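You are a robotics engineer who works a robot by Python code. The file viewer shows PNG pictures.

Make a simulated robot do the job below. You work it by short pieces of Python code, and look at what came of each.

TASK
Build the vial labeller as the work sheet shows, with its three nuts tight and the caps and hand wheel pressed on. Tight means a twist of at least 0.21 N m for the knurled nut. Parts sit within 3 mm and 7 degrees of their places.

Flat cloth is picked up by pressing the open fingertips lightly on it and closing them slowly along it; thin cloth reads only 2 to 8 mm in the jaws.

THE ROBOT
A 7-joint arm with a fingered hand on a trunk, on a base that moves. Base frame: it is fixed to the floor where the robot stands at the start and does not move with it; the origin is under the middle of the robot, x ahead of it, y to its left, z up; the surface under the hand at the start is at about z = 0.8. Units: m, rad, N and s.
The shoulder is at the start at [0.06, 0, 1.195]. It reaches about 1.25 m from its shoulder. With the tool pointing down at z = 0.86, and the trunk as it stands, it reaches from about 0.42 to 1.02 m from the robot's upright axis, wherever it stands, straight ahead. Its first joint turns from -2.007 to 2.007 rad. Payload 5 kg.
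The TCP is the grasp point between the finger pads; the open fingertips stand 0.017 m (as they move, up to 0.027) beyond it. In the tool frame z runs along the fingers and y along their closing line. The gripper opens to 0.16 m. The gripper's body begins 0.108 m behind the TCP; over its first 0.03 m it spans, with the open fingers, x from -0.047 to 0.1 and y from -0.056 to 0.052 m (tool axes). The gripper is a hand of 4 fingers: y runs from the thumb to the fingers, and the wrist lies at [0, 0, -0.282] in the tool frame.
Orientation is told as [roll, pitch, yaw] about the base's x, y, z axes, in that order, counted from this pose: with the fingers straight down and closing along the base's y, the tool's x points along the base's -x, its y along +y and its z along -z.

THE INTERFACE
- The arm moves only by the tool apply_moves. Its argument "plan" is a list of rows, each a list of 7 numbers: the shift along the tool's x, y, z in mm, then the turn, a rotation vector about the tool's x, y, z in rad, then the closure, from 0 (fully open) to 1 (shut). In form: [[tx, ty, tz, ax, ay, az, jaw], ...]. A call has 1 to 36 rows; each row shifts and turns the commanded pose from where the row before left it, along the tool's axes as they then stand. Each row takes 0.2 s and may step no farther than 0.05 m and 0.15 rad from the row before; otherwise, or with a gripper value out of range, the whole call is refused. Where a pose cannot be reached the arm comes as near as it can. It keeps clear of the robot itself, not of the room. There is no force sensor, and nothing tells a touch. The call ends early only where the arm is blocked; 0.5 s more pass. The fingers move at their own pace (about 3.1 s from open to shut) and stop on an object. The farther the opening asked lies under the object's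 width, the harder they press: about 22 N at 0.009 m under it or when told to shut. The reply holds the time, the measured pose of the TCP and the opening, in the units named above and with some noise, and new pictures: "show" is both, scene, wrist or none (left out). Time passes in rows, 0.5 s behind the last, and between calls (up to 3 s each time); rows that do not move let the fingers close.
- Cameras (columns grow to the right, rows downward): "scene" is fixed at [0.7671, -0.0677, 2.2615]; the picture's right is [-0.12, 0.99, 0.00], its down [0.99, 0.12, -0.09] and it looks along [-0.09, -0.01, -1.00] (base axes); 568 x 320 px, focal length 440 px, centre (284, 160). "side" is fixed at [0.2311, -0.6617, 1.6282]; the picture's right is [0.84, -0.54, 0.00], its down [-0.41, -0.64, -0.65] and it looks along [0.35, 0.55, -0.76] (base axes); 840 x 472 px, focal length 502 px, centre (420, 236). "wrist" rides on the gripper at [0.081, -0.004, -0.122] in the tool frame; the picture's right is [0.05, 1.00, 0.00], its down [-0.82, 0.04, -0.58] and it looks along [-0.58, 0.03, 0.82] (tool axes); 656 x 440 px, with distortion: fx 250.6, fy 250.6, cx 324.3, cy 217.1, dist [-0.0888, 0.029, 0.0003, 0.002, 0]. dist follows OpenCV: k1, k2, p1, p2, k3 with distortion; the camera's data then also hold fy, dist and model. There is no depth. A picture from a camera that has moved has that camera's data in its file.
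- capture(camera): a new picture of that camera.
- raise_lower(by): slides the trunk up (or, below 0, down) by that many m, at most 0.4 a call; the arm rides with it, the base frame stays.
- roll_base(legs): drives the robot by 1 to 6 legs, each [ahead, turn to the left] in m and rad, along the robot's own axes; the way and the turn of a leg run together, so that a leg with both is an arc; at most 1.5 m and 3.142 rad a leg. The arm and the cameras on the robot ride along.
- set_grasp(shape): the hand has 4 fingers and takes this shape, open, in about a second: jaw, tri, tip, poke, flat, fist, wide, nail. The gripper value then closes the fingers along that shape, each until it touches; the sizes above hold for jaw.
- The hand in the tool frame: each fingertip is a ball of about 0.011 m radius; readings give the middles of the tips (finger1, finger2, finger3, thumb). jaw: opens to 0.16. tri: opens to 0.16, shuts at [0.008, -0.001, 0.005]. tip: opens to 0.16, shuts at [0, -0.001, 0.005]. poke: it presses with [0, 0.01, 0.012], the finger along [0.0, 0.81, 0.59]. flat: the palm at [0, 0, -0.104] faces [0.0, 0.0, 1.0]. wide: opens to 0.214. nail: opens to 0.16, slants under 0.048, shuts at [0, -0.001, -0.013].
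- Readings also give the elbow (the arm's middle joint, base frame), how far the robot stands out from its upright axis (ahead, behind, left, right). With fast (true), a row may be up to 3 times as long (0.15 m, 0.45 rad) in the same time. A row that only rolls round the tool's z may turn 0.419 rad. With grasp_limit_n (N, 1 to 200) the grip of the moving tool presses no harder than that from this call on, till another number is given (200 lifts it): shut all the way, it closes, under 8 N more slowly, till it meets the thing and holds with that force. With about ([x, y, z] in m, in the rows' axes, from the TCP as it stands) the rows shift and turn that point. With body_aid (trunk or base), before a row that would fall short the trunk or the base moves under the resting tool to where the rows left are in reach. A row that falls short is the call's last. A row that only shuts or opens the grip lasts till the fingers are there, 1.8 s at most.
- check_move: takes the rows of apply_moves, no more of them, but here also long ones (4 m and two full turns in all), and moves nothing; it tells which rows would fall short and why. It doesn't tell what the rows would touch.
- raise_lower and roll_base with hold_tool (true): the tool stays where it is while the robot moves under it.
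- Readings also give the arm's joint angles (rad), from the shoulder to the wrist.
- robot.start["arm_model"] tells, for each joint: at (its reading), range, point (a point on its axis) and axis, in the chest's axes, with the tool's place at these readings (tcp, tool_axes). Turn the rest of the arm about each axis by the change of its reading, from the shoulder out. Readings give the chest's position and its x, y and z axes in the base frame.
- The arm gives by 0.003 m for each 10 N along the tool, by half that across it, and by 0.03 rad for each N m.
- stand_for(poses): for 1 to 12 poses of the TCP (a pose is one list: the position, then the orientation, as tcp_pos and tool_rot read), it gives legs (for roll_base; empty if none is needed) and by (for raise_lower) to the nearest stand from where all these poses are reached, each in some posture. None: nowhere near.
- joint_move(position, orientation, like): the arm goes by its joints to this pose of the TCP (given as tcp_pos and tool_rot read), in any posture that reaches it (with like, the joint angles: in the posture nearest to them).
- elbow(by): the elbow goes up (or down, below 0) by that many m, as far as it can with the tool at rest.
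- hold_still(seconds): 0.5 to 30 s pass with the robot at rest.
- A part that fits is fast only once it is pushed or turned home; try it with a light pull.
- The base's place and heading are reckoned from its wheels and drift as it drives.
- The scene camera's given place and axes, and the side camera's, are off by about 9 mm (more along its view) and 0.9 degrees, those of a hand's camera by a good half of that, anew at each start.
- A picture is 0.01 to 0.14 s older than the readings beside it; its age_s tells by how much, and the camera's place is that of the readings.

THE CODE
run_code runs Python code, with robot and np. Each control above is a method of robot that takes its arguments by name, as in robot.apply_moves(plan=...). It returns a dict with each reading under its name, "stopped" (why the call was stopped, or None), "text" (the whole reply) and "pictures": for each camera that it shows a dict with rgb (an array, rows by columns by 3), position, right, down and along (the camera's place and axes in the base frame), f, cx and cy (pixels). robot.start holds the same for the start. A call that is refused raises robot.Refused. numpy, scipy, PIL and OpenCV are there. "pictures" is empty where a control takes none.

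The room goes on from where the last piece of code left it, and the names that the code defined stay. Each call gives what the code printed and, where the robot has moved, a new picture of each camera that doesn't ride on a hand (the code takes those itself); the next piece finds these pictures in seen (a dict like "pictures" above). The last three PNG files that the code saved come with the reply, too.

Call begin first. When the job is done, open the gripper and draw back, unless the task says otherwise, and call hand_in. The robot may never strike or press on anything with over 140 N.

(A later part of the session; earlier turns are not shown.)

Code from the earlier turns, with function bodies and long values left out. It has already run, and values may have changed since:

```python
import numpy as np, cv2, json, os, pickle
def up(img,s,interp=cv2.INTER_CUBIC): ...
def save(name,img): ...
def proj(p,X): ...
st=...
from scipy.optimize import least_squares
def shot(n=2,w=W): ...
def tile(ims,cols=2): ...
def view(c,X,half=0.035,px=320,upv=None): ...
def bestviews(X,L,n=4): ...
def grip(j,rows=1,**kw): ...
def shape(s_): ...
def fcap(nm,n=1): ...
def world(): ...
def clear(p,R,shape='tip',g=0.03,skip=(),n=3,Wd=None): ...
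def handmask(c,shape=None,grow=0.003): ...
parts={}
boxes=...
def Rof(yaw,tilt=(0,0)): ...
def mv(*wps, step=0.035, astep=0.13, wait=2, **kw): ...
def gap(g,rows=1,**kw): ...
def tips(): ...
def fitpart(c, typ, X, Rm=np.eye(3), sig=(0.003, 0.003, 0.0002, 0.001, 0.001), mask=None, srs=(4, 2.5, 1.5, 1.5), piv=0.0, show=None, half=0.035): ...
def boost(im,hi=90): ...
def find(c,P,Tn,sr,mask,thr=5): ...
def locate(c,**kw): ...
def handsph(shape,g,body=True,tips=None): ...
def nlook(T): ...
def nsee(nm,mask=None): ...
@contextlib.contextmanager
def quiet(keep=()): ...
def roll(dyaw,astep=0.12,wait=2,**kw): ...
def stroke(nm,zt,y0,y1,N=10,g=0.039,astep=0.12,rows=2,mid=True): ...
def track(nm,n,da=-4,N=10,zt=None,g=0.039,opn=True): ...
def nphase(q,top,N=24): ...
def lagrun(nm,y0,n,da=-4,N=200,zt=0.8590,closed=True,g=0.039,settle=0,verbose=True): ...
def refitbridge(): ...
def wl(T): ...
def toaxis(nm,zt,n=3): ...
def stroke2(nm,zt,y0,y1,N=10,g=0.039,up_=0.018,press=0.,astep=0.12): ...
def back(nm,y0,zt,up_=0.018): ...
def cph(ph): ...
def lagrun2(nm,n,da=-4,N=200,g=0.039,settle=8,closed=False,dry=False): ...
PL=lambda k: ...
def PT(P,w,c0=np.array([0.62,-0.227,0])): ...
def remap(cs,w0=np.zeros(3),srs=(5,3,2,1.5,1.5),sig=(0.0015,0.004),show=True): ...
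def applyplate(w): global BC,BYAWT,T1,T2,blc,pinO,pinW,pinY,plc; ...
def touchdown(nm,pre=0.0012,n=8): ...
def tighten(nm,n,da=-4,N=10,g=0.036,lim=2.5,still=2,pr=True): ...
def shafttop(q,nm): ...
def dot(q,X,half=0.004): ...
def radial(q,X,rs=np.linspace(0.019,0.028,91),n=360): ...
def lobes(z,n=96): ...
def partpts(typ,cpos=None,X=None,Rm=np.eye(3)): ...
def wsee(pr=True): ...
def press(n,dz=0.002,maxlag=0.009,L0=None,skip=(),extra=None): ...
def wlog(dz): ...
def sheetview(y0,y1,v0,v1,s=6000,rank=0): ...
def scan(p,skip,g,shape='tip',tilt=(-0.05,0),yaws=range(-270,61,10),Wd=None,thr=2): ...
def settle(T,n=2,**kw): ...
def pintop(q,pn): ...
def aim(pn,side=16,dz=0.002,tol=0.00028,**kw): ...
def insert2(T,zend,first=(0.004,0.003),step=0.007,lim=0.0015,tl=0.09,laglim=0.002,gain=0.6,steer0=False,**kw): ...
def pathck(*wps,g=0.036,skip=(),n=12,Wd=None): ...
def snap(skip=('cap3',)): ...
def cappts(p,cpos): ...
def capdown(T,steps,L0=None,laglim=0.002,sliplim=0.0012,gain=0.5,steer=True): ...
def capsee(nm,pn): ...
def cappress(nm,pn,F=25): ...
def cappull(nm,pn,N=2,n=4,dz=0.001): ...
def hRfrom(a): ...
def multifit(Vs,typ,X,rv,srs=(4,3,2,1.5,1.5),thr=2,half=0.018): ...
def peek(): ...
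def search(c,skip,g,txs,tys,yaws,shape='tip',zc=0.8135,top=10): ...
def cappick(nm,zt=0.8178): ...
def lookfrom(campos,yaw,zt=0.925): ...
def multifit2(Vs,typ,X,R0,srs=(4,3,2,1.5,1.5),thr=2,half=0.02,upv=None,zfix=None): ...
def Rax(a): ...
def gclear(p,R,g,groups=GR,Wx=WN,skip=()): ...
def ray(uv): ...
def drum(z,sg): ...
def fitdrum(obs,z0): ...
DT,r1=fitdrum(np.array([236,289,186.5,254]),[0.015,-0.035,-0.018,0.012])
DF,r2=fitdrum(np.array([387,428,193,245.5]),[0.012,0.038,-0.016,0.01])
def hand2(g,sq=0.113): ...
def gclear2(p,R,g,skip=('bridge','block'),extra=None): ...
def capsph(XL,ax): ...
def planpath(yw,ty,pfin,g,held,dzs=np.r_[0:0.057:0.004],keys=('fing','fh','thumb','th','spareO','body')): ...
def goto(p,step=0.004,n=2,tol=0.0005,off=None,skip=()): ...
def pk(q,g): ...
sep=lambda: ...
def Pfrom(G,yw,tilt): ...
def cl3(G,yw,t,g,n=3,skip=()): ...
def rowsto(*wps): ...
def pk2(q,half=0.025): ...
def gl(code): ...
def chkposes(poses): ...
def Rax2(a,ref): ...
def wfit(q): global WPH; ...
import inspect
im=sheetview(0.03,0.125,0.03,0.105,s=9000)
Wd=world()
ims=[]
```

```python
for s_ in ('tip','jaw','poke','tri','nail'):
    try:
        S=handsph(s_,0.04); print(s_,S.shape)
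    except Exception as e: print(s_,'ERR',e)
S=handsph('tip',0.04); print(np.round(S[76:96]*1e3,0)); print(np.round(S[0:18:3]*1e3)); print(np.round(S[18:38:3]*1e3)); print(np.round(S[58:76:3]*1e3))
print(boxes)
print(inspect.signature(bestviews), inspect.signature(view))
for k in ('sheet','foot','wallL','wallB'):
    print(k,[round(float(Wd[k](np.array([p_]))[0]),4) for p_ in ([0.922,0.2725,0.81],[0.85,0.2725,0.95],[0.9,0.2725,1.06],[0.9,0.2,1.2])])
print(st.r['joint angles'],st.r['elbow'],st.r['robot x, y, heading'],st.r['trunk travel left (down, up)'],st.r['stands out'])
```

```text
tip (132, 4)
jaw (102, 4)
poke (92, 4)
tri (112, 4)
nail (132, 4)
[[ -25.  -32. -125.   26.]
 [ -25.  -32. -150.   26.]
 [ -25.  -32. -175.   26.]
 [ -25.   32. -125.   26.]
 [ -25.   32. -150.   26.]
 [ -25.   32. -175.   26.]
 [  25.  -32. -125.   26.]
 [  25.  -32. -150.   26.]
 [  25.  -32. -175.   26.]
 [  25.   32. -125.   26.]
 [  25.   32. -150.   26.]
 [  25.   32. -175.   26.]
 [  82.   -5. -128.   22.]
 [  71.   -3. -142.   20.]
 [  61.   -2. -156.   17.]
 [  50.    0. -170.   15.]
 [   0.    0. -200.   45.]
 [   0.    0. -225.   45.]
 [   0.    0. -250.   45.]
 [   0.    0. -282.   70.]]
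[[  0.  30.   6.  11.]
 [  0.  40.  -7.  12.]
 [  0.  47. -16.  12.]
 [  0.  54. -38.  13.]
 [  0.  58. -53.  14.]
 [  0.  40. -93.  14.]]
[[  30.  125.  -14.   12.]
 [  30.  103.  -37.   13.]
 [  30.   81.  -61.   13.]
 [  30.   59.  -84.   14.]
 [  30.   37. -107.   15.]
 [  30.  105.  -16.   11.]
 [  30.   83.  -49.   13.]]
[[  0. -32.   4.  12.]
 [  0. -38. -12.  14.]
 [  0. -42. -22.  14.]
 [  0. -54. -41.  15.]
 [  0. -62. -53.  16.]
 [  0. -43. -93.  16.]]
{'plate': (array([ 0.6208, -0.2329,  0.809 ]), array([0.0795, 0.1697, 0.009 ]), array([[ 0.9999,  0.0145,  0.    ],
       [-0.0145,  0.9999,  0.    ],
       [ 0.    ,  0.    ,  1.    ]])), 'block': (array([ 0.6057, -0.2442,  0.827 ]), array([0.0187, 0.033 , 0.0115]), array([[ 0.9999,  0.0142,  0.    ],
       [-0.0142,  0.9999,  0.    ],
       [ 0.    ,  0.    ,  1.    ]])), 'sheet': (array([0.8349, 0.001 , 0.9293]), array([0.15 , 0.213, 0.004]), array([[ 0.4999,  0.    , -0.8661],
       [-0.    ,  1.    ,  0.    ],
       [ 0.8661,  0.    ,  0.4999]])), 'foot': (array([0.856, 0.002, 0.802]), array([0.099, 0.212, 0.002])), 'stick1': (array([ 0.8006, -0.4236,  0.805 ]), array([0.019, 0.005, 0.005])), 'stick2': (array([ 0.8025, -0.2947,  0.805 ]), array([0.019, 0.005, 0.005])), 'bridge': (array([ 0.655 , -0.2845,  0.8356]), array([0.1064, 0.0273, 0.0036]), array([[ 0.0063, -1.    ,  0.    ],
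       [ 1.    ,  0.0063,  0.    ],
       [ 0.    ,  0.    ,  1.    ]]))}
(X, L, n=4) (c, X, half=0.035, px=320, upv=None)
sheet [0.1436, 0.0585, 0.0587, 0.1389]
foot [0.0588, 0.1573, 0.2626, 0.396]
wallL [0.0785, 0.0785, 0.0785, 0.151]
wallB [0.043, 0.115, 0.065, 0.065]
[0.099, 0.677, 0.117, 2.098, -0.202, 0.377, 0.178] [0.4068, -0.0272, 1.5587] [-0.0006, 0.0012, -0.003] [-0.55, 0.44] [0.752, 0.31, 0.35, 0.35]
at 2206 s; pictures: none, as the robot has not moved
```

```python
Wd=world()
n3=parts['nut3'][0]
print('jaw'); out=search(n3,('nut3',),0.038,[-0.1,-0.05,0,0.05],[-0.1,-0.15,-0.2,-0.25,-0.3],range(-30,61,10),shape='jaw',zc=0.816,top=12)
print('tip'); out2=search(n3,('nut3',),0.038,[-0.2,-0.15,-0.1,-0.05,0,0.05,0.1,0.15,0.2],[-0.3,-0.2,-0.1,0,0.1,0.2,0.3],range(-180,181,15),shape='tip',zc=0.816,top=8)
mv(([0.61,0.04,0.90],),wait=1); shape('jaw'); gap(0.045,2)
print(pathck(([0.62,0.12,0.90],0),([0.68,0.25,0.89],0,(0,-0.17)),g=0.045))
print(chkposes([([0.62,0.12,0.90],0,(0,0)),([0.68,0.25,0.89],0,(0,-0.17)),([0.92,0.27,0.82],0,(-0.05,-0.17))]))
```

```text
jaw
   (10, 0.05, -0.15, [(0.8, 'sheet'), (0.9, 'wallL'), (2.2, 'wallB')])
   (0, 0, -0.1, [(0.6, 'sheet'), (1.3, 'wallB'), (6.6, 'wallL')])
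   (0, 0, -0.25, [(0.6, 'sheet'), (2.3, 'wallB'), (6.6, 'wallL')])
   (0, 0, -0.15, [(0.5, 'sheet'), (1.8, 'wallB'), (6.6, 'wallL')])
   (0, 0, -0.2, [(0.5, 'sheet'), (2.0, 'wallB'), (6.6, 'wallL')])
   (0, 0, -0.3, [(0.5, 'sheet'), (2.7, 'wallB'), (6.6, 'wallL')])
   (10, 0.05, -0.1, [(-0.6, 'wallL'), (0.6, 'wallB'), (3.0, 'sheet')])
   (10, 0.05, -0.2, [(-0.8, 'sheet'), (1.4, 'wallL'), (2.6, 'wallB')])
   (-10, -0.05, -0.3, [(-1.7, 'wallB'), (-1.3, 'sheet'), (2.1, 'wallL')])
   (-10, -0.05, -0.25, [(-2.1, 'wallB'), (0.7, 'sheet'), (2.6, 'wallL')])
   (10, 0.05, -0.25, [(-2.1, 'sheet'), (1.9, 'wallL'), (3.0, 'wallB')])
   (-10, -0.05, -0.2, [(-2.4, 'wallB'), (3.0, 'wallL'), (3.3, 'sheet')])
tip
   (135, 0.1, 0.2, [(-11.6, 'wallL'), (-11.1, 'wallB'), (-6.9, 'foot')])
   (135, 0.15, 0.2, [(-11.8, 'foot'), (-6.2, 'wallB'), (-1.5, 'sheet')])
   (120, 0.2, 0.2, [(-12.2, 'wallL'), (-11.9, 'foot'), (-9.8, 'wallB')])
   (135, 0.2, 0.2, [(-12.3, 'foot'), (-7.8, 'sheet'), (-1.3, 'wallB')])
   (135, 0.2, 0.3, [(-12.5, 'foot'), (-11.3, 'wallL'), (3.3, 'sheet')])
   (150, 0.1, 0.3, [(-12.5, 'foot'), (-9.4, 'wallL'), (-8.5, 'wallB')])
   (150, 0.2, 0.3, [(-12.5, 'foot'), (-11.8, 'sheet'), (-1.5, 'wallB')])
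   (150, 0.15, 0.3, [(-12.9, 'foot'), (-5.0, 'wallB'), (-4.2, 'sheet')])
  leg [0.62 0.12 0.9 ] 0 (82.4, 'disc.0', np.float64(0.0))
  leg [0.68 0.25 0.89] 0 (27.9, 'wallL', np.float64(1.0))
27.9
every row is in reach
at 2211 s; pictures: scene, side
```

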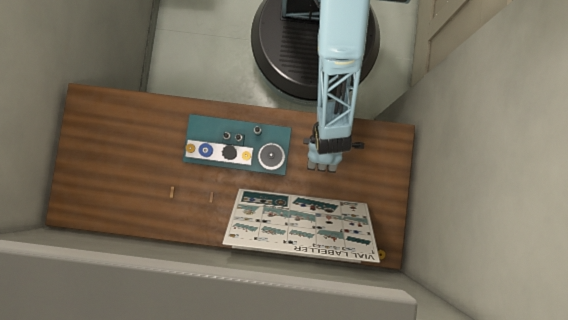

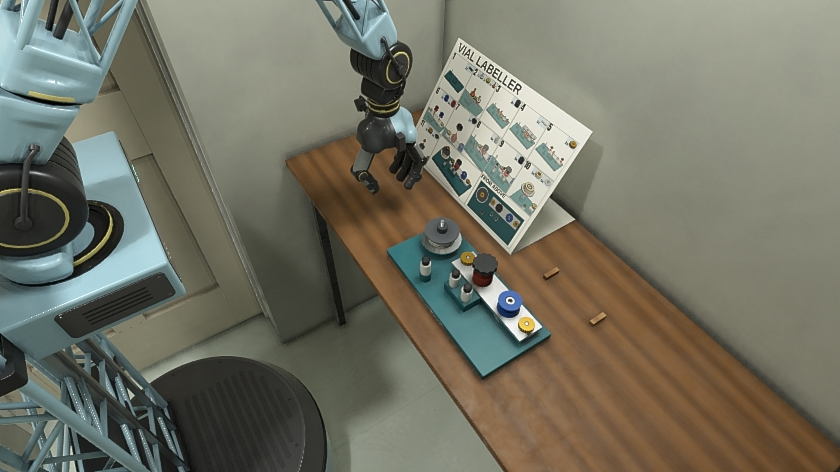

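```python
gap(0.02,1)
mv(([0.62,0.12,0.90],0),wait=1); print(st.r['elbow'],st.r['joint angles'])
mv(([0.66,0.21,0.89],0,(0,-0.17)),wait=3); print(st.r['elbow'],st.r['joint angles'])
c=shot(); q=locate(c); SH=[q]
save('a.png',up(c['rgb'],2))
```

```text
[0.406, -0.046, 1.5554] [0.202, 0.693, 0.508, 2.046, -0.628, 0.56, -0.819]
[0.4144, 0.0398, 1.5482] [-0.061, 0.707, 0.372, 1.995, -0.771, 0.426, -0.541]
locate: no landmarks, blend used
at 2217 s; pictures: scene, side, a.png
```

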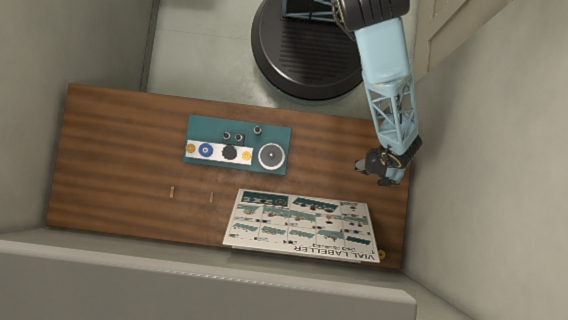

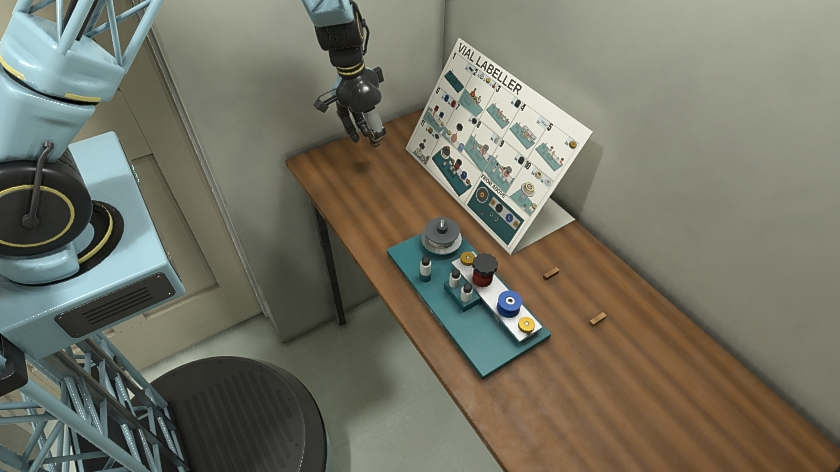

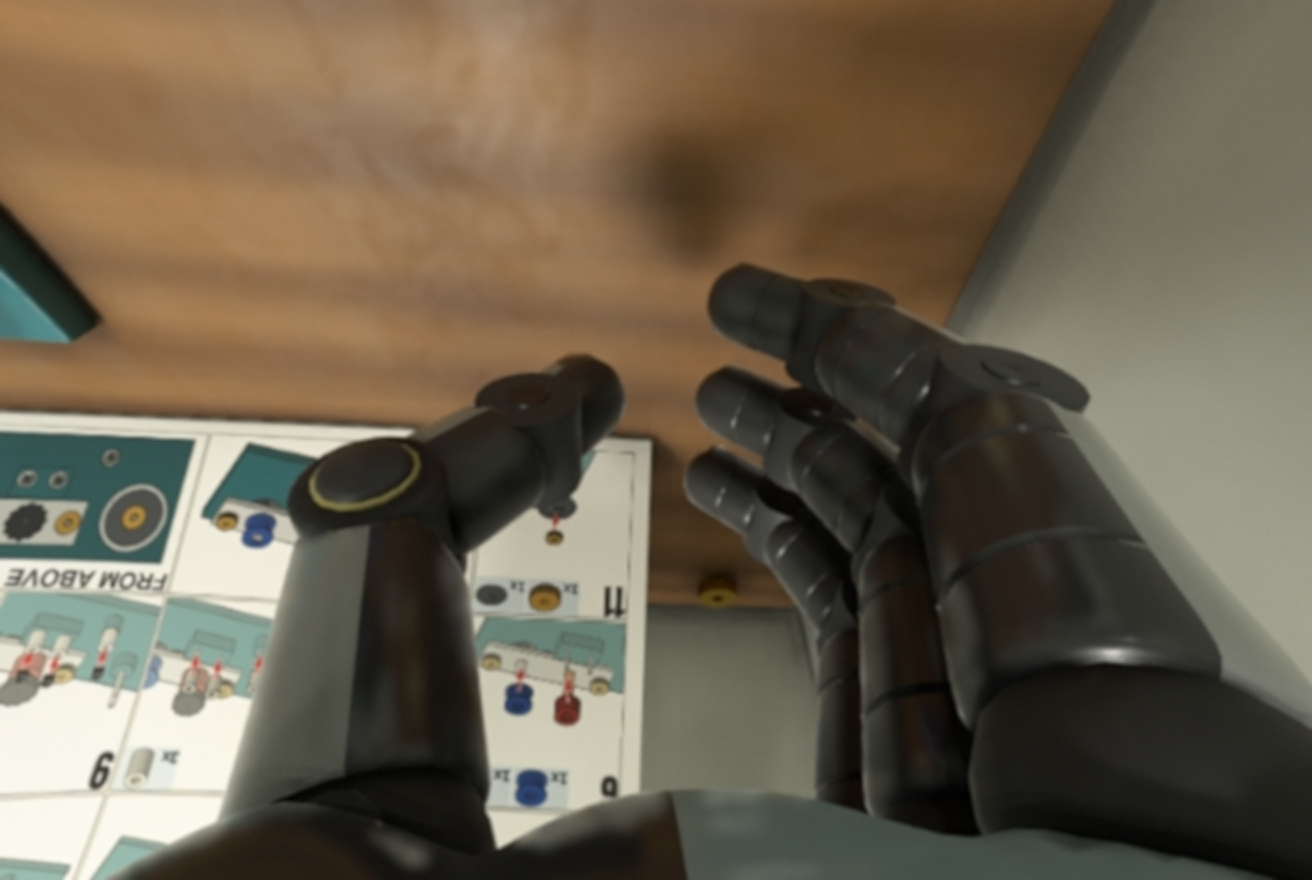

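```python
for p_ in ([0.69,0.25,0.87],[0.70,0.265,0.845]):
    print(pathck((p_,),g=0.02)); mv((p_,None,None,0.02),wait=4); c=shot(); q=locate(c); SH.append(q); print(st.r['elbow'])
def overlay(q):
    im=dict(q); im['rgb']=q['rgb'].copy()
    L=[np.linspace([0.55,0.351,0.8],[0.965,0.351,0.8],40),np.linspace([0.965,0.2,0.8],[0.965,0.351,0.8],15),np.linspace([0.965,0.351,0.8],[0.965,0.351,1.0],15),np.linspace([0.7573,0.214,0.801],[0.907,0.214,1.06],30),parts['nut3'][0]+np.c_[0.015*np.cos(np.arange(12)*np.pi/6),0.015*np.sin(np.arange(12)*np.pi/6),np.full(12,0.0145)]]
    U=proj(q,np.vstack(L)); big=up(q['rgb'],2).copy()
    for u in U:
        if 0<=u[0]<656 and 0<=u[1]<440: cv2.circle(big,(int(u[0]*2+1),int(u[1]*2+1)),1,(255,0,0),-1)
    return big
save('a.png',overlay(SH[-1])); save('b.png',overlay(SH[-2]))
```

```text
leg [0.69 0.25 0.87] 0.0 (31.0, 'wallL', np.float64(1.0))
31.0
locate: no landmarks, blend used
[0.439, 0.0624, 1.5169]
  leg [0.7   0.265 0.845] 0.0 (16.0, 'wallL', np.float64(1.0))
16.0
locate: no landmarks, blend used
[0.4521, 0.0771, 1.498]
at 2220 s; pictures: scene, side, a.png, b.png
```

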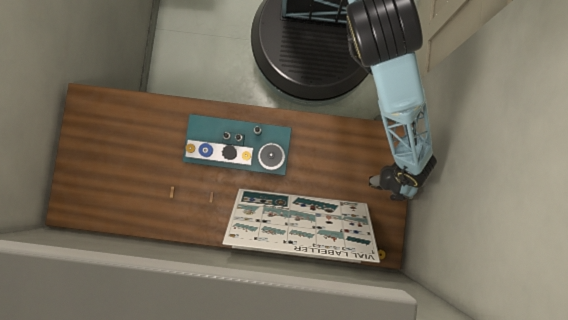

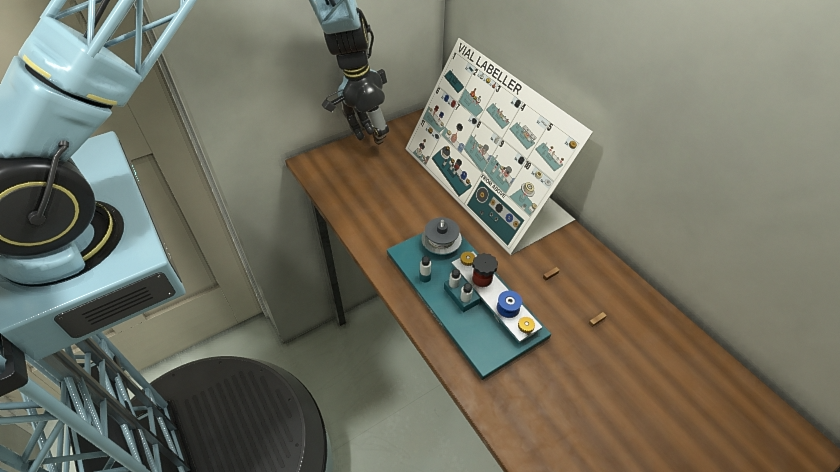

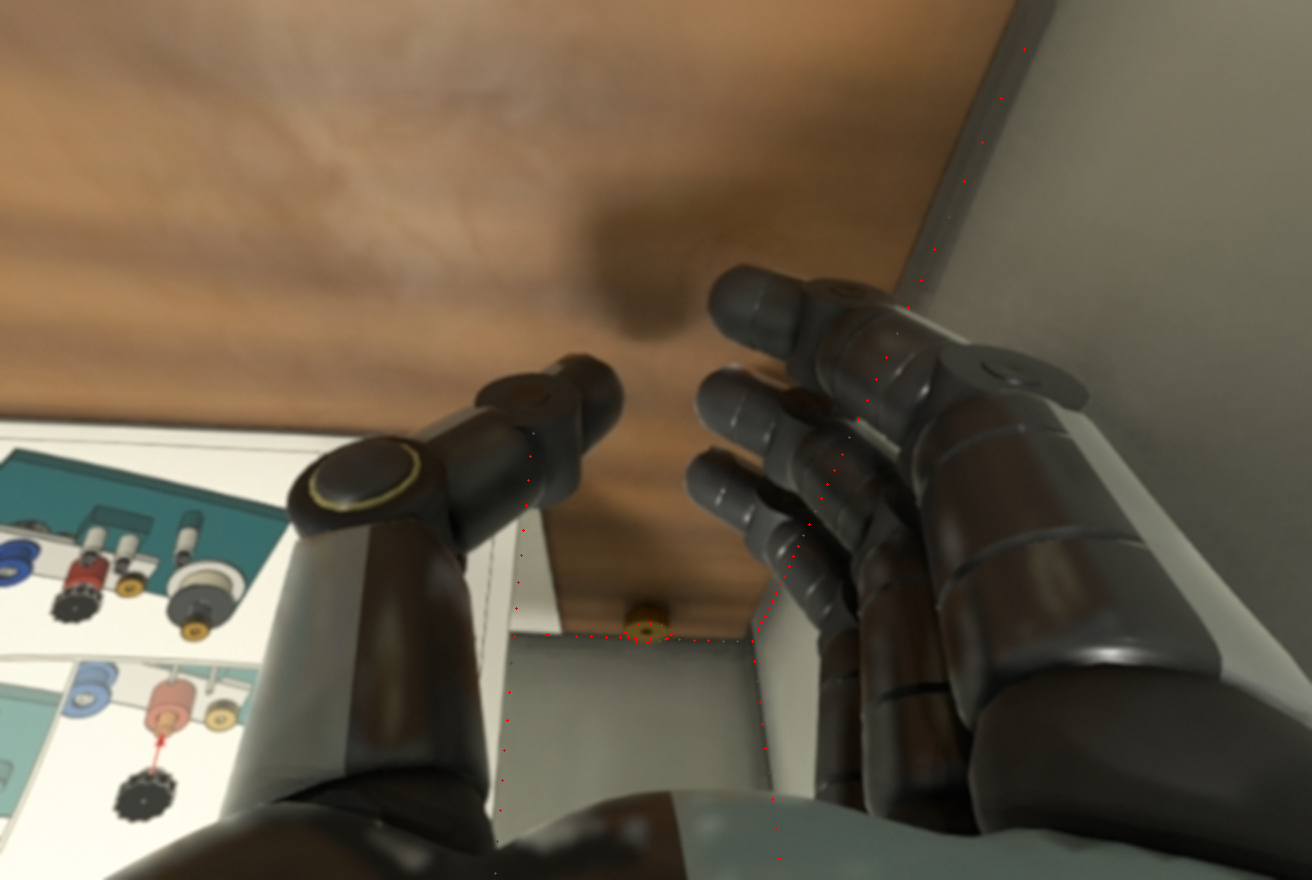

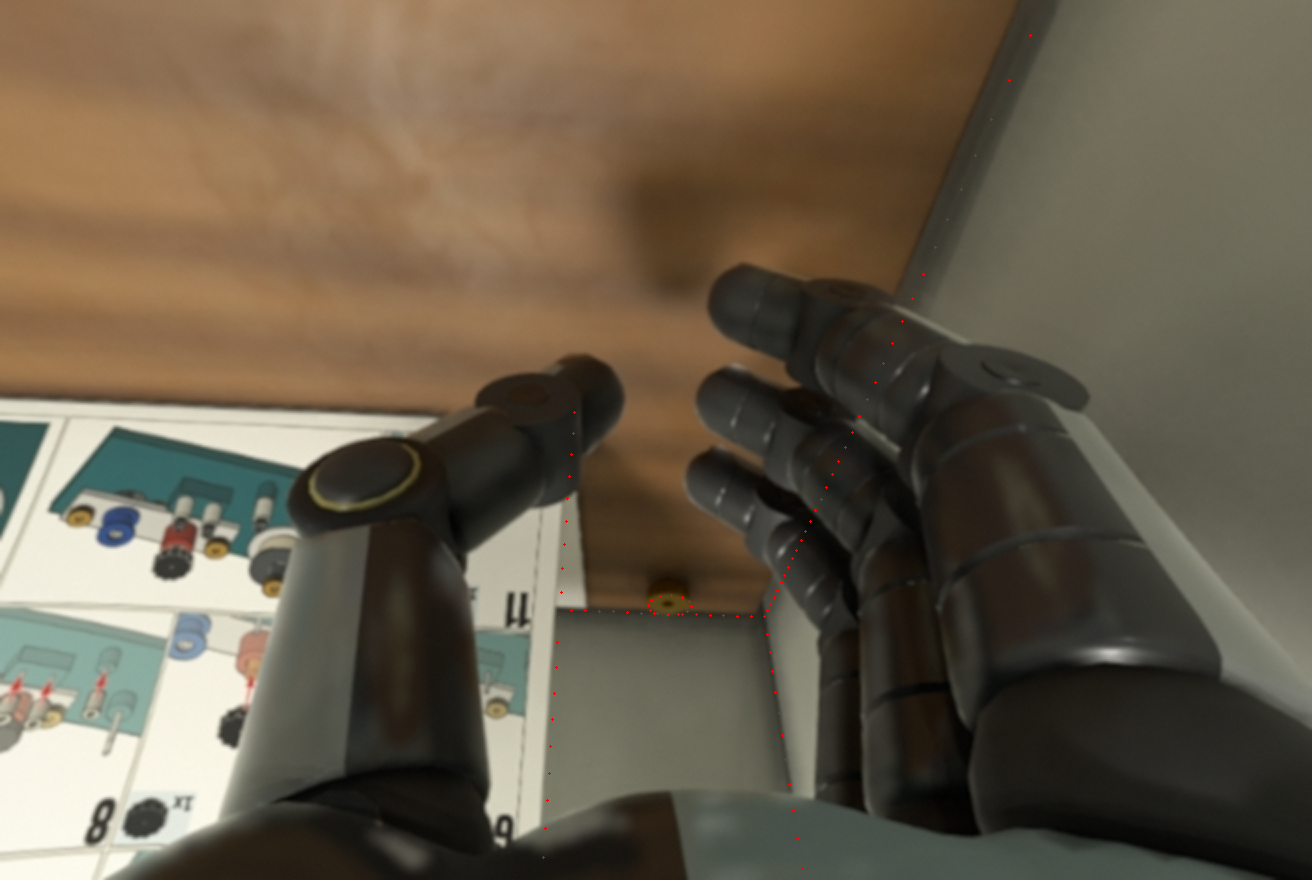

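```python
for p_ in ([0.68,0.265,0.97],[0.66,0.15,0.845]):
    print(pathck((p_,),g=0.02)); mv((p_,None,None,0.03),wait=4); c=shot(); q=locate(c); SH.append(q)
import matplotlib
```

```text
leg [0.68  0.265 0.97 ] 0.0 (16.0, 'wallL', np.float64(0.0))
16.0
locate: no landmarks, blend used
  leg [0.66  0.15  0.845] 0.0 (16.0, 'wallL', np.float64(0.0))
16.0
locate: no landmarks, blend used
Traceback (most recent call last):
  File "code301", line 3, in <module>
    import matplotlib
ModuleNotFoundError: No module named 'matplotlib'
at 2224 s; pictures: scene, side
```

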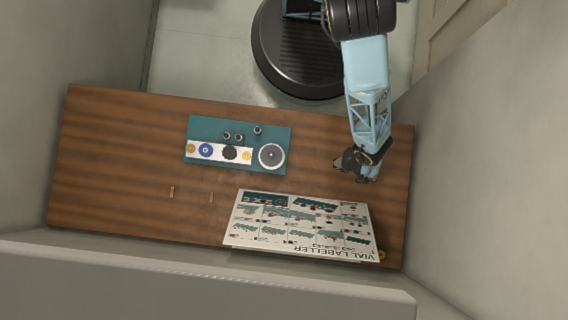

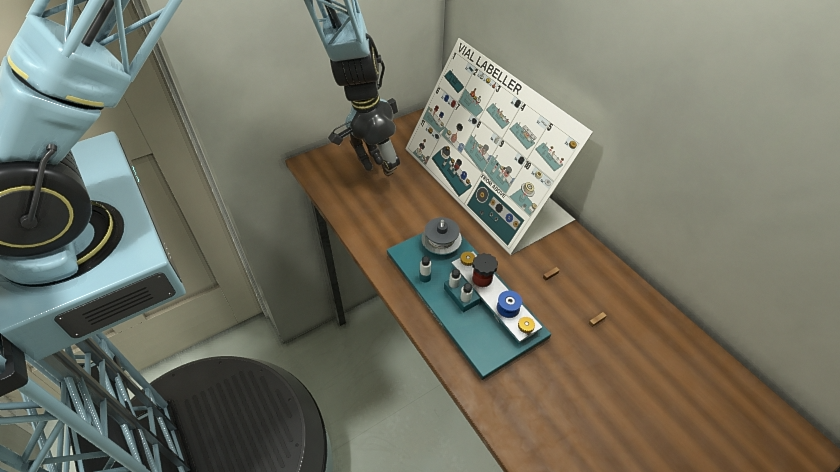

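```python
ims=[];rows=[]
for q in SH:
    xs=np.arange(0.52,0.95,0.001); ys=np.arange(0.32,0.42,0.0005); X_,Y_=np.meshgrid(xs,ys); P=np.stack([X_,Y_,np.full_like(X_,0.8)],-1)
    uv=proj(q,P.reshape(-1,3)).astype(np.float32).reshape(*P.shape[:2],2)
    im=cv2.remap(q['rgb'],uv[...,0],uv[...,1],cv2.INTER_CUBIC); im=np.clip(im*1.6,0,255).astype(np.uint8)
    for yy in (0.34,0.35,0.36,0.37): im[int(round((yy-0.32)/0.0005)),::8]=(255,0,0)
    ims.append(cv2.resize(im,None,fx=2.5,fy=1)); print(q['position'])
save('a.png',np.vstack(ims)); save('b.png',overlay(SH[-2]))
```

```text
[0.566  0.2029 0.9992]
[0.5965 0.2433 0.9782]
[0.6054 0.2579 0.9539]
[0.5855 0.2575 1.0783]
[0.5649 0.1427 0.9543]
at 2224 s; pictures: a.png, b.png
```

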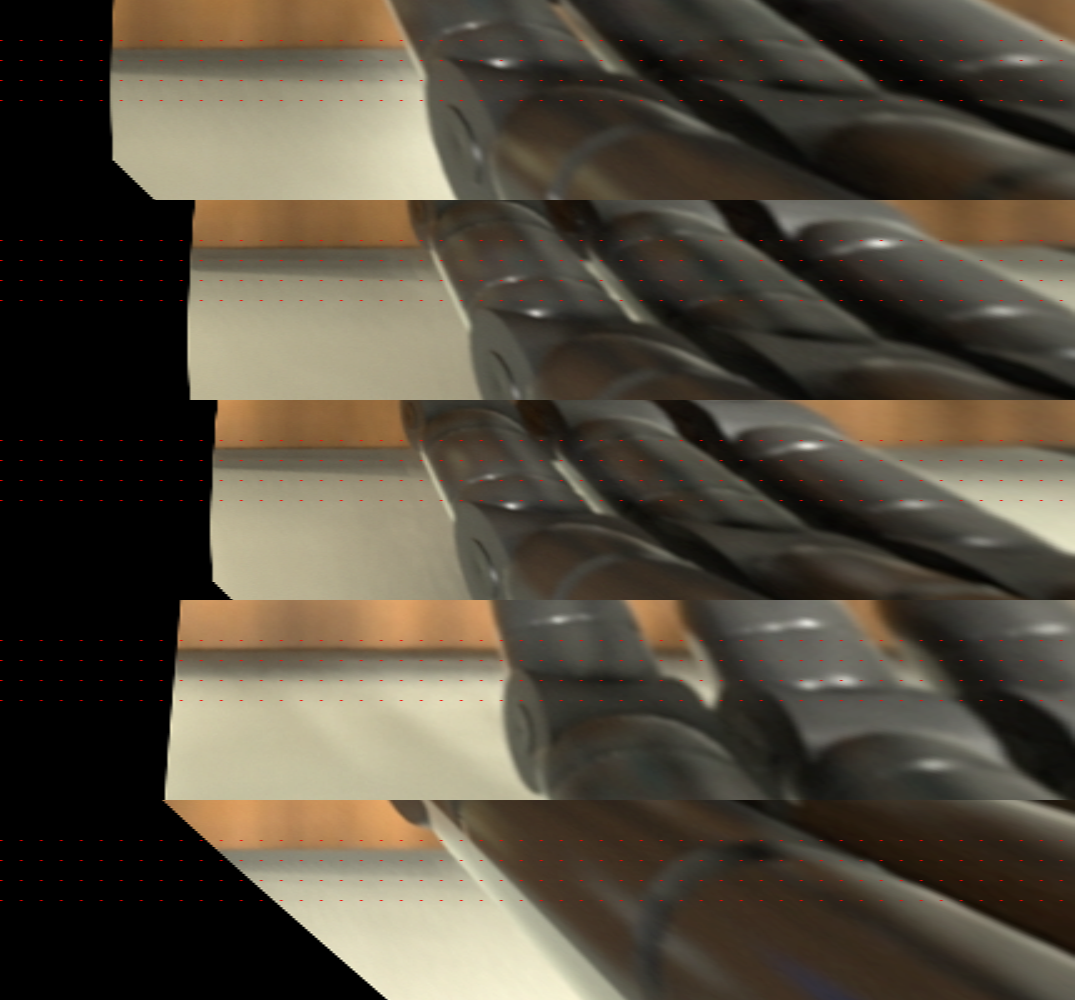

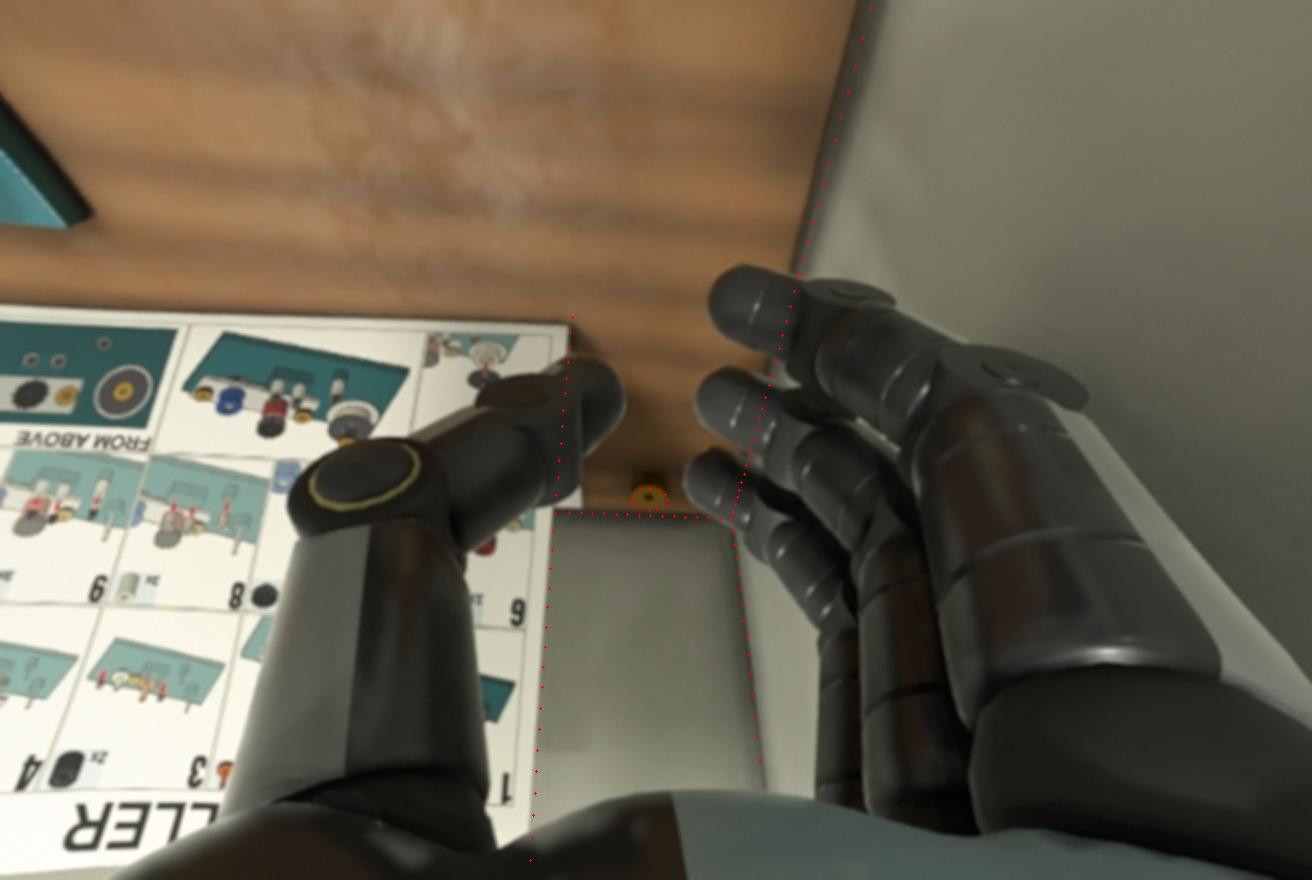

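```python
gap(0.004,2,grasp_limit_n=5); print(tips(),st.r['finger_gap'])
Wd=world(); TL=(-0.04,-0.17)
R_=Rof(0,TL); th=np.array(tips()[3])/1e3
Pn=np.r_[n3[:2],0.8145+0.012]-R_@th; print(Pn)
for tl in [(-0.04,-0.17),(-0.04,-0.22),(-0.05,-0.22),(-0.03,-0.22)]:
    R_=Rof(0,tl); Pn=np.r_[n3[:2],0.8145+0.012]-R_@th
    print(tl,[clear(np.r_[x,Pn[1:]],R_,'jaw',0.004,('nut3',),3,Wd) for x in (Pn[0],0.88,0.82)])
print(chkposes([([0.70,0.28,0.85],0,TL),([0.8,0.285,0.85],0,TL),([0.92,0.285,0.83],0,TL)]))
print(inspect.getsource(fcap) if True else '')
```

```text
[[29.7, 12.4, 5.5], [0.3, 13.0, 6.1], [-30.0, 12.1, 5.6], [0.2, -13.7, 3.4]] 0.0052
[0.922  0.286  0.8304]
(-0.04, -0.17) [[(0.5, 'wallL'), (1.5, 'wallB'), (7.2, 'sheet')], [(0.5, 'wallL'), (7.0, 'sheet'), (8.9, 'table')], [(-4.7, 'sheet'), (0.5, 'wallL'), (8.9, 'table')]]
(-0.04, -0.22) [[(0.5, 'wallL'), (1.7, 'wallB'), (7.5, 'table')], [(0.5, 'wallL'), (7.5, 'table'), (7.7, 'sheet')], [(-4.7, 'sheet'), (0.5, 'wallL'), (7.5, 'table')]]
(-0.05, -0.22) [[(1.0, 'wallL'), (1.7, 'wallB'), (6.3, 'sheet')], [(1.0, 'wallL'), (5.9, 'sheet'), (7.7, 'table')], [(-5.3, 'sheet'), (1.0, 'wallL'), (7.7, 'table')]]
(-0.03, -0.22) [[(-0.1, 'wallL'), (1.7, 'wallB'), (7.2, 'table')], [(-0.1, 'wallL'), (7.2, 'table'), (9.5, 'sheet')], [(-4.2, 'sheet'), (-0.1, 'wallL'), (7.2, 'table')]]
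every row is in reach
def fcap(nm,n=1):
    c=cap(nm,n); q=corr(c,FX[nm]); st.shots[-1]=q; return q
at 2225 s; pictures: scene, side
```

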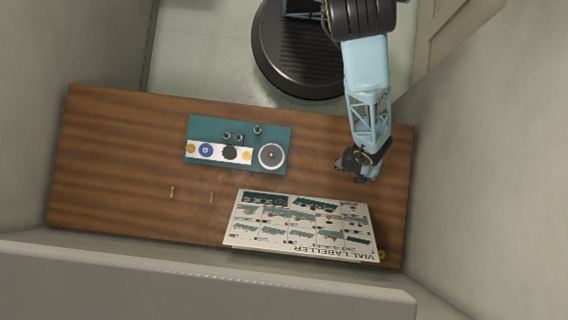

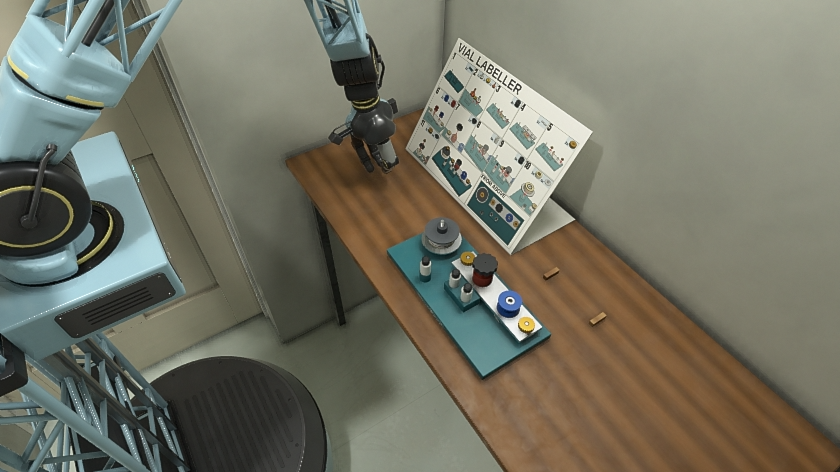

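```python
S=handsph('jaw',0.004); i=np.argsort(S[:,1]-S[:,3]); print(np.round(S[i[:8]]*1e3,1)); i=np.argsort(-(S[:,1]+S[:,3])); print(np.round(S[i[:8]]*1e3,1))
print(DF,DT)
c=shot(); q=locate(c)
big=up(q['rgb'],2).copy()
for s_ in S:
    Pw=q['P']+q['R']@s_[:3]; d=Pw-q['position']; z_=d@q['along']
    if z_<0.02: continue
    a=np.cross(d,[0,0,1.]); a/=np.linalg.norm(a); b=np.cross(d,a); b/=np.linalg.norm(b); t=np.linspace(0,2*np.pi,24)
    U=proj(q,Pw+s_[3]*(np.cos(t)[:,None]*a+np.sin(t)[:,None]*b))
    if np.abs(U).max()<900: cv2.polylines(big,[(U*2+1).astype(np.int32)],False,(255,60,60),1)
save('a.png',big)
print(robot.start['text'][:1500])
```

```text
[[   0.   -58.7  -53.    16. ]
 [   0.   -58.7  -53.    16. ]
 [   0.     0.  -282.    70. ]
 [   0.   -53.   -66.4   16. ]
 [   0.   -51.7  -46.8   15.7]
 [   0.   -47.2  -79.8   16. ]
 [   0.   -44.6  -40.6   15.4]
 [ -25.   -32.  -150.    26. ]]
[[   0.     0.  -282.    70. ]
 [   0.    52.5  -53.    14. ]
 [  30.    52.5  -53.    14. ]
 [   0.    52.5  -53.    14. ]
 [ -30.    52.5  -53.    14. ]
 [ -30.    52.5  -53.    14. ]
 [  30.    52.5  -53.    14. ]
 [   0.    47.6  -66.4   14. ]]
[ 0.0101  0.0398 -0.0111  0.0106] [ 0.0123 -0.0338 -0.0173  0.0127]
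locate: no landmarks, blend used
time_s: 0.0
tcp_pos: [0.6789, -0.2301, 1.0643]
tool_rot: [0.001, -0.001, 0.001]
finger_gap: 0.1598
shape: jaw
fingertips: [[0.0297, 0.0904, 0.0068], [0.0001, 0.0896, 0.0072], [-0.0298, 0.0896, 0.0075], [0.0, -0.0916, 0.0047]]
joint angles: [0.644, 0.534, 0.382, 1.765, -0.244, 0.89, -1.726]
elbow: [0.2968, -0.1605, 1.6039]
trunk travel left (down, up): [-0.55, 0.44]
robot x, y, heading: [-0.0007, 0.0012, -0.004]
stands out: [0.738, 0.31, 0.35, 0.35]
chest position: [0.0001, 0.0009, 1.195]
chest axes: [[1.0, 0.0, -0.0001], [0.0, 1.0, 0.0], [0.0001, 0.0, 1.0]]
at 2225 s; pictures: a.png
```

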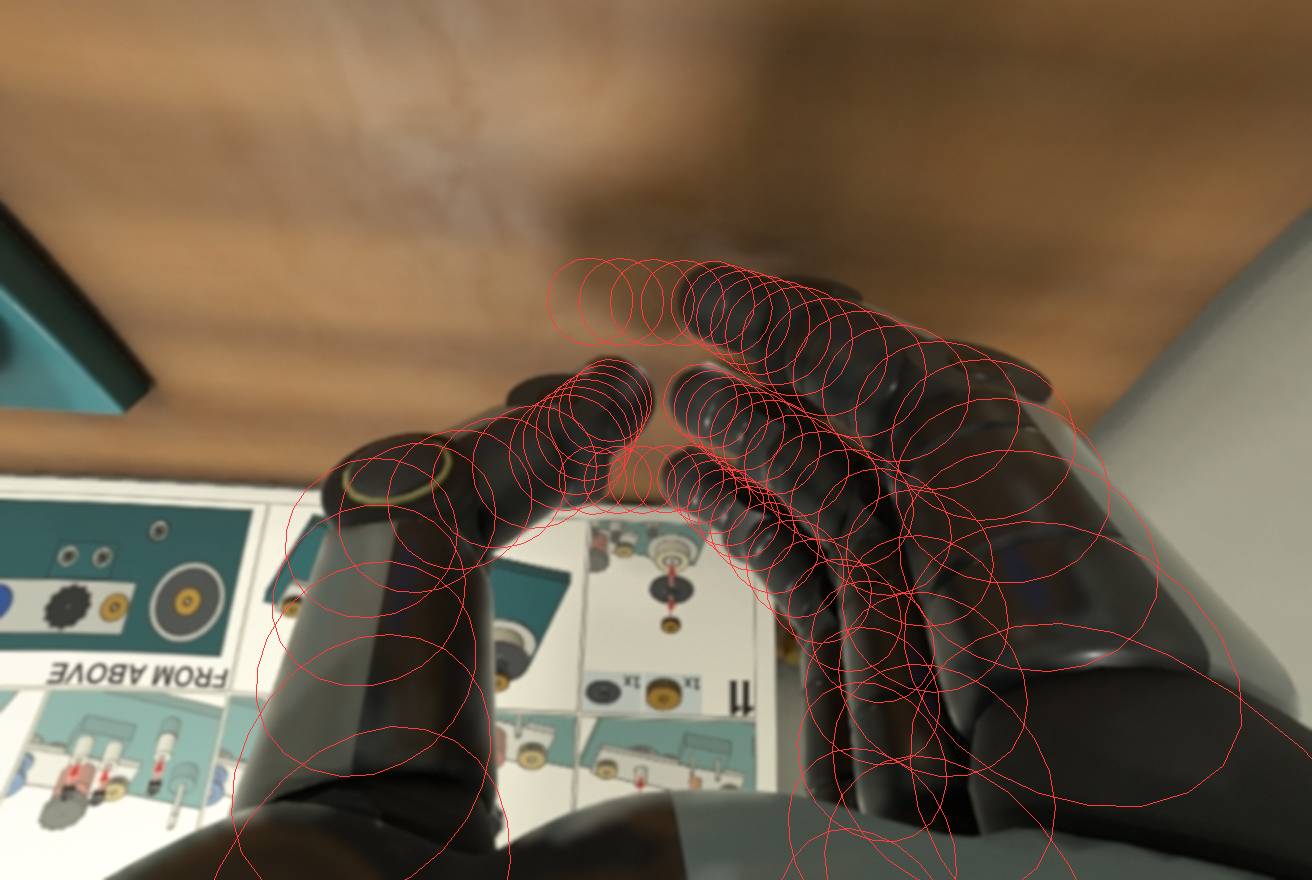

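```python
def ontoolx(q,u,x):
    d=ray(q,np.array(u,float)); d=np.ravel(d); o_=q['R'].T@(q['position']-q['P']); dt=q['R'].T@d
    return np.round((o_+dt*(x-o_[0])/dt[0])*1e3,1)
for nm,u,x in [('thumb ring c',(397,467),0.0145),('thumb outer',(322,495),0.0135),('thumb outer lower',(322,495),0.012),('f1 outer',(1053,388),0.042),('f1 outer',(1053,388),0.040),('f1 c',(990,372),0.042)]:
    print(nm,ontoolx(q,(np.array(u)-0.5)/2,x))
print('g=20')
for nm,u,x in [('thumb ring c',(365,472),0.0145),('thumb outer',(288,500),0.0135),('f1 outer',(1089,398),0.042)]:
    print(nm,ontoolx(SH[-2],(np.array(u)-0.5)/2,x))
save('a.png',boost(up(q['rgb'][150:330,130:560],3)) if True else None)
```

```text
Traceback (most recent call last):
  File "code305", line 5, in <module>
    print(nm,ontoolx(q,(np.array(u)-0.5)/2,x))
             ~~~~~~~^^^^^^^^^^^^^^^^^^^^^^^^^
  File "code305", line 2, in ontoolx
    d=ray(q,np.array(u,float)); d=np.ravel(d); o_=q['R'].T@(q['position']-q['P']); dt=q['R'].T@d
TypeError: ray() takes 1 positional argument but 2 were given
at 2225 s; pictures: none, as the robot has not moved
```

```python
def ontoolx(q,u,x,y0):
    f=lambda z:proj(q,(q['P']+q['R']@np.r_[x,z])[None])[0]-np.array(u)
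    return np.round(np.r_[x,least_squares(f,[y0,-0.05],x_scale=1e-3).x]*1e3,1)
for nm,u,x,y0 in [('thumb ring c',(397,467),0.0145,-.05),('thumb outer',(322,495),0.0135,-.05),('thumb outer lower',(322,495),0.011,-.05),('f1 outer',(1053,388),0.042,.05),('f1 outer',(1053,388),0.040,.05),('f1 c',(990,372),0.042,.05)]:
    print(nm,ontoolx(q,(np.array(u)-0.5)/2,x,y0))
print('g=20')
for nm,u,x,y0 in [('thumb ring c',(365,472),0.0145,-.05),('thumb outer',(288,500),0.0135,-.05),('f1 outer',(1089,398),0.042,.05)]:
    print(nm,ontoolx(SH[-2],(np.array(u)-0.5)/2,x,y0))
```

```text
thumb ring c [ 14.5 -52.6 -48.3]
thumb outer [ 13.5 -63.8 -56.1]
thumb outer lower [ 11.  -66.1 -53.5]
f1 outer [ 42.   59.1 -55.3]
f1 outer [ 40.   62.9 -51.3]
f1 c [ 42.   50.8 -50.9]
g=20
thumb ring c [ 14.5 -58.1 -50.2]
thumb outer [ 13.5 -69.3 -57.9]
f1 outer [ 42.   63.3 -57.9]
at 2225 s; pictures: none, as the robot has not moved
```

```python
grip(1.0,2,grasp_limit_n=5); print(tips(),st.r['finger_gap'])
mv(([0.68,0.25,0.85],0,TL),([0.70,0.28,0.85],0,TL,0.015),wait=4)
def corridor(q,pr=True):
    m=handmask(q,grow=0.003); out={}
    for nm,A,B in (('sheet',[0.7573+0.5*0.02,0.2125,0.801+0.866*0.02],[0.7573+0.5*0.25,0.2125,0.801+0.866*0.25]),('tableL',[0.60,0.344,0.8],[0.95,0.344,0.8]),('foot',[0.80,0.2125,0.804],[0.95,0.2125,0.804]),('tableB',[0.96,0.22,0.8],[0.96,0.34,0.8])):
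        P=np.linspace(A,B,50); Tn=np.tile((np.array(B)-A)/np.linalg.norm(np.array(B)-A),(50,1)); ax=np.array([1.,0,0]) if nm=='tableB' else np.array([0,1.,0])
        zc=(P-q['position'])@q['along']; u=proj(q,P); v=(zc>0.03)&(u[:,0]>8)&(u[:,0]<648)&(u[:,1]>8)&(u[:,1]<432)
        if v.sum()<4: continue
        P=P[v];Tn=Tn[v]; e,n,ok=find(q,P,Tn,5,m,thr=3)
        if ok.sum()<4: continue
        r=((e-proj(q,P))*n).sum(1); s=((proj(q,P+ax*1e-3)-proj(q,P))*n).sum(1); d=(r/s)[ok]
        out[nm]=(round(float((P[0]@ax)*1e3+np.median(d)),1),int(ok.sum()),round(float(np.median(np.abs(d-np.median(d)))),1))
    if pr: print('  P',np.round(q['P'],4),out,'elbow',st.r['elbow'])
    return out
with quiet(): q=locate(shot())
corridor(q); save('a.png',overlay(q))
f_=fcap('scene'); save('b.png',up(f_['rgb'][60:300,330:480],4))
```

```text
[[29.8, 8.3, 5.9], [0.4, 10.3, 6.2], [-30.3, 7.3, 5.0], [-1.0, -11.3, 3.9]] 0.0001
  P [0.7012 0.2796 0.8512] {'tableL': (343.7, 15, 0.4), 'foot': (212.7, 27, 0.1), 'tableB': (957.2, 46, 0.5)} elbow [0.4522, 0.0743, 1.4971]
at 2228 s; pictures: scene, side, a.png, b.png
```

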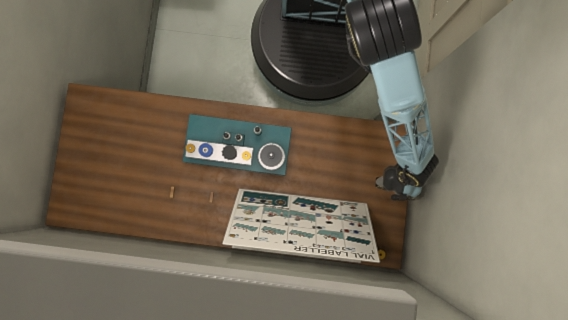

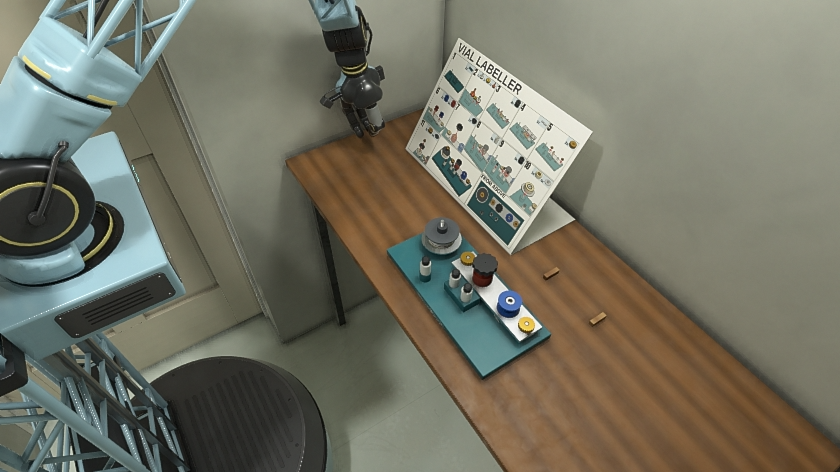

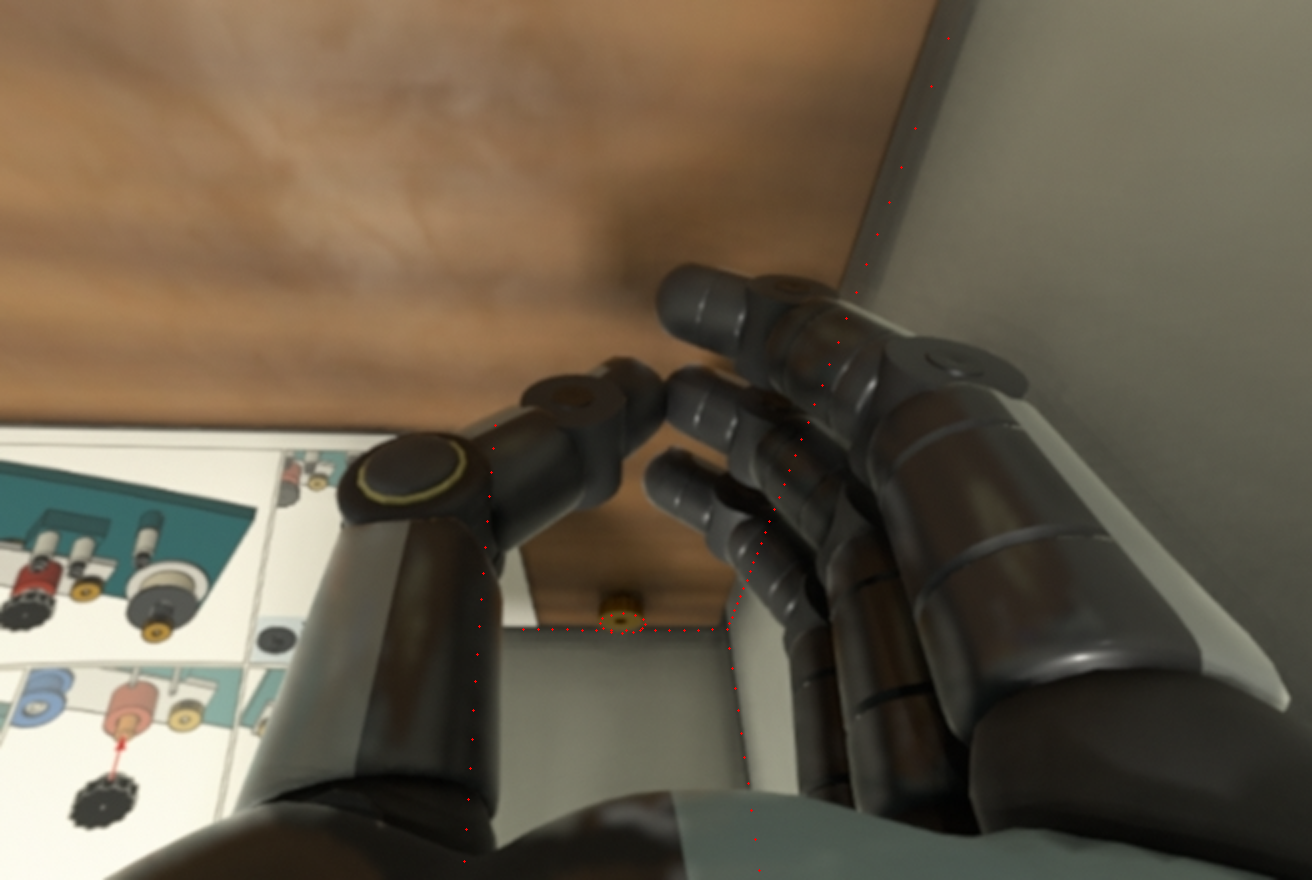

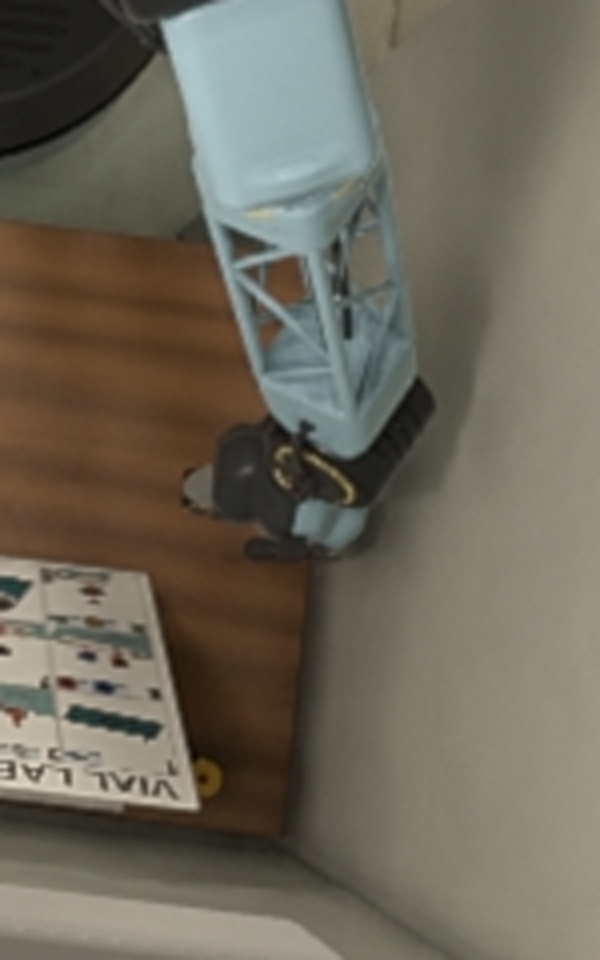

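```python
def onz2(c,u,z):
    f=lambda a:proj(c,np.r_[a,z][None])[0]-np.array(u); return np.round(np.r_[least_squares(f,[0.7,0.2]).x,z],4)
for z in (1.09,1.13,1.17): print(onz2(f_,(330+435/4-0.4,60+403/4-0.4),z))
print('wrist centre',q['P']+q['R']@[0,0,-0.282])
print('table corner',onz2(f_,(330+287/4-0.4,60+835/4-0.4),0.8),'nut',onz2(f_,(330+203/4-0.4,60+778/4-0.4),0.8145))
for z in (0.8,1.0,1.2,1.4): print('wall corner line',onz2(f_,(330+450/4-0.4,60+958/4-0.4),z))
```

```text
[0.6236 0.3342 1.09  ]
[0.6279 0.3202 1.13  ]
[0.6322 0.3061 1.17  ]
wrist centre [0.6534 0.2687 1.1289]
table corner [0.959  0.3499 0.8   ] nut [0.9196 0.2734 0.8145]
wall corner line [1.0416 0.492  0.8   ]
wall corner line [1.0011 0.414  1.    ]
wall corner line [0.9607 0.3359 1.2   ]
wall corner line [0.9202 0.2579 1.4   ]
at 2228 s; pictures: none, as the robot has not moved
```

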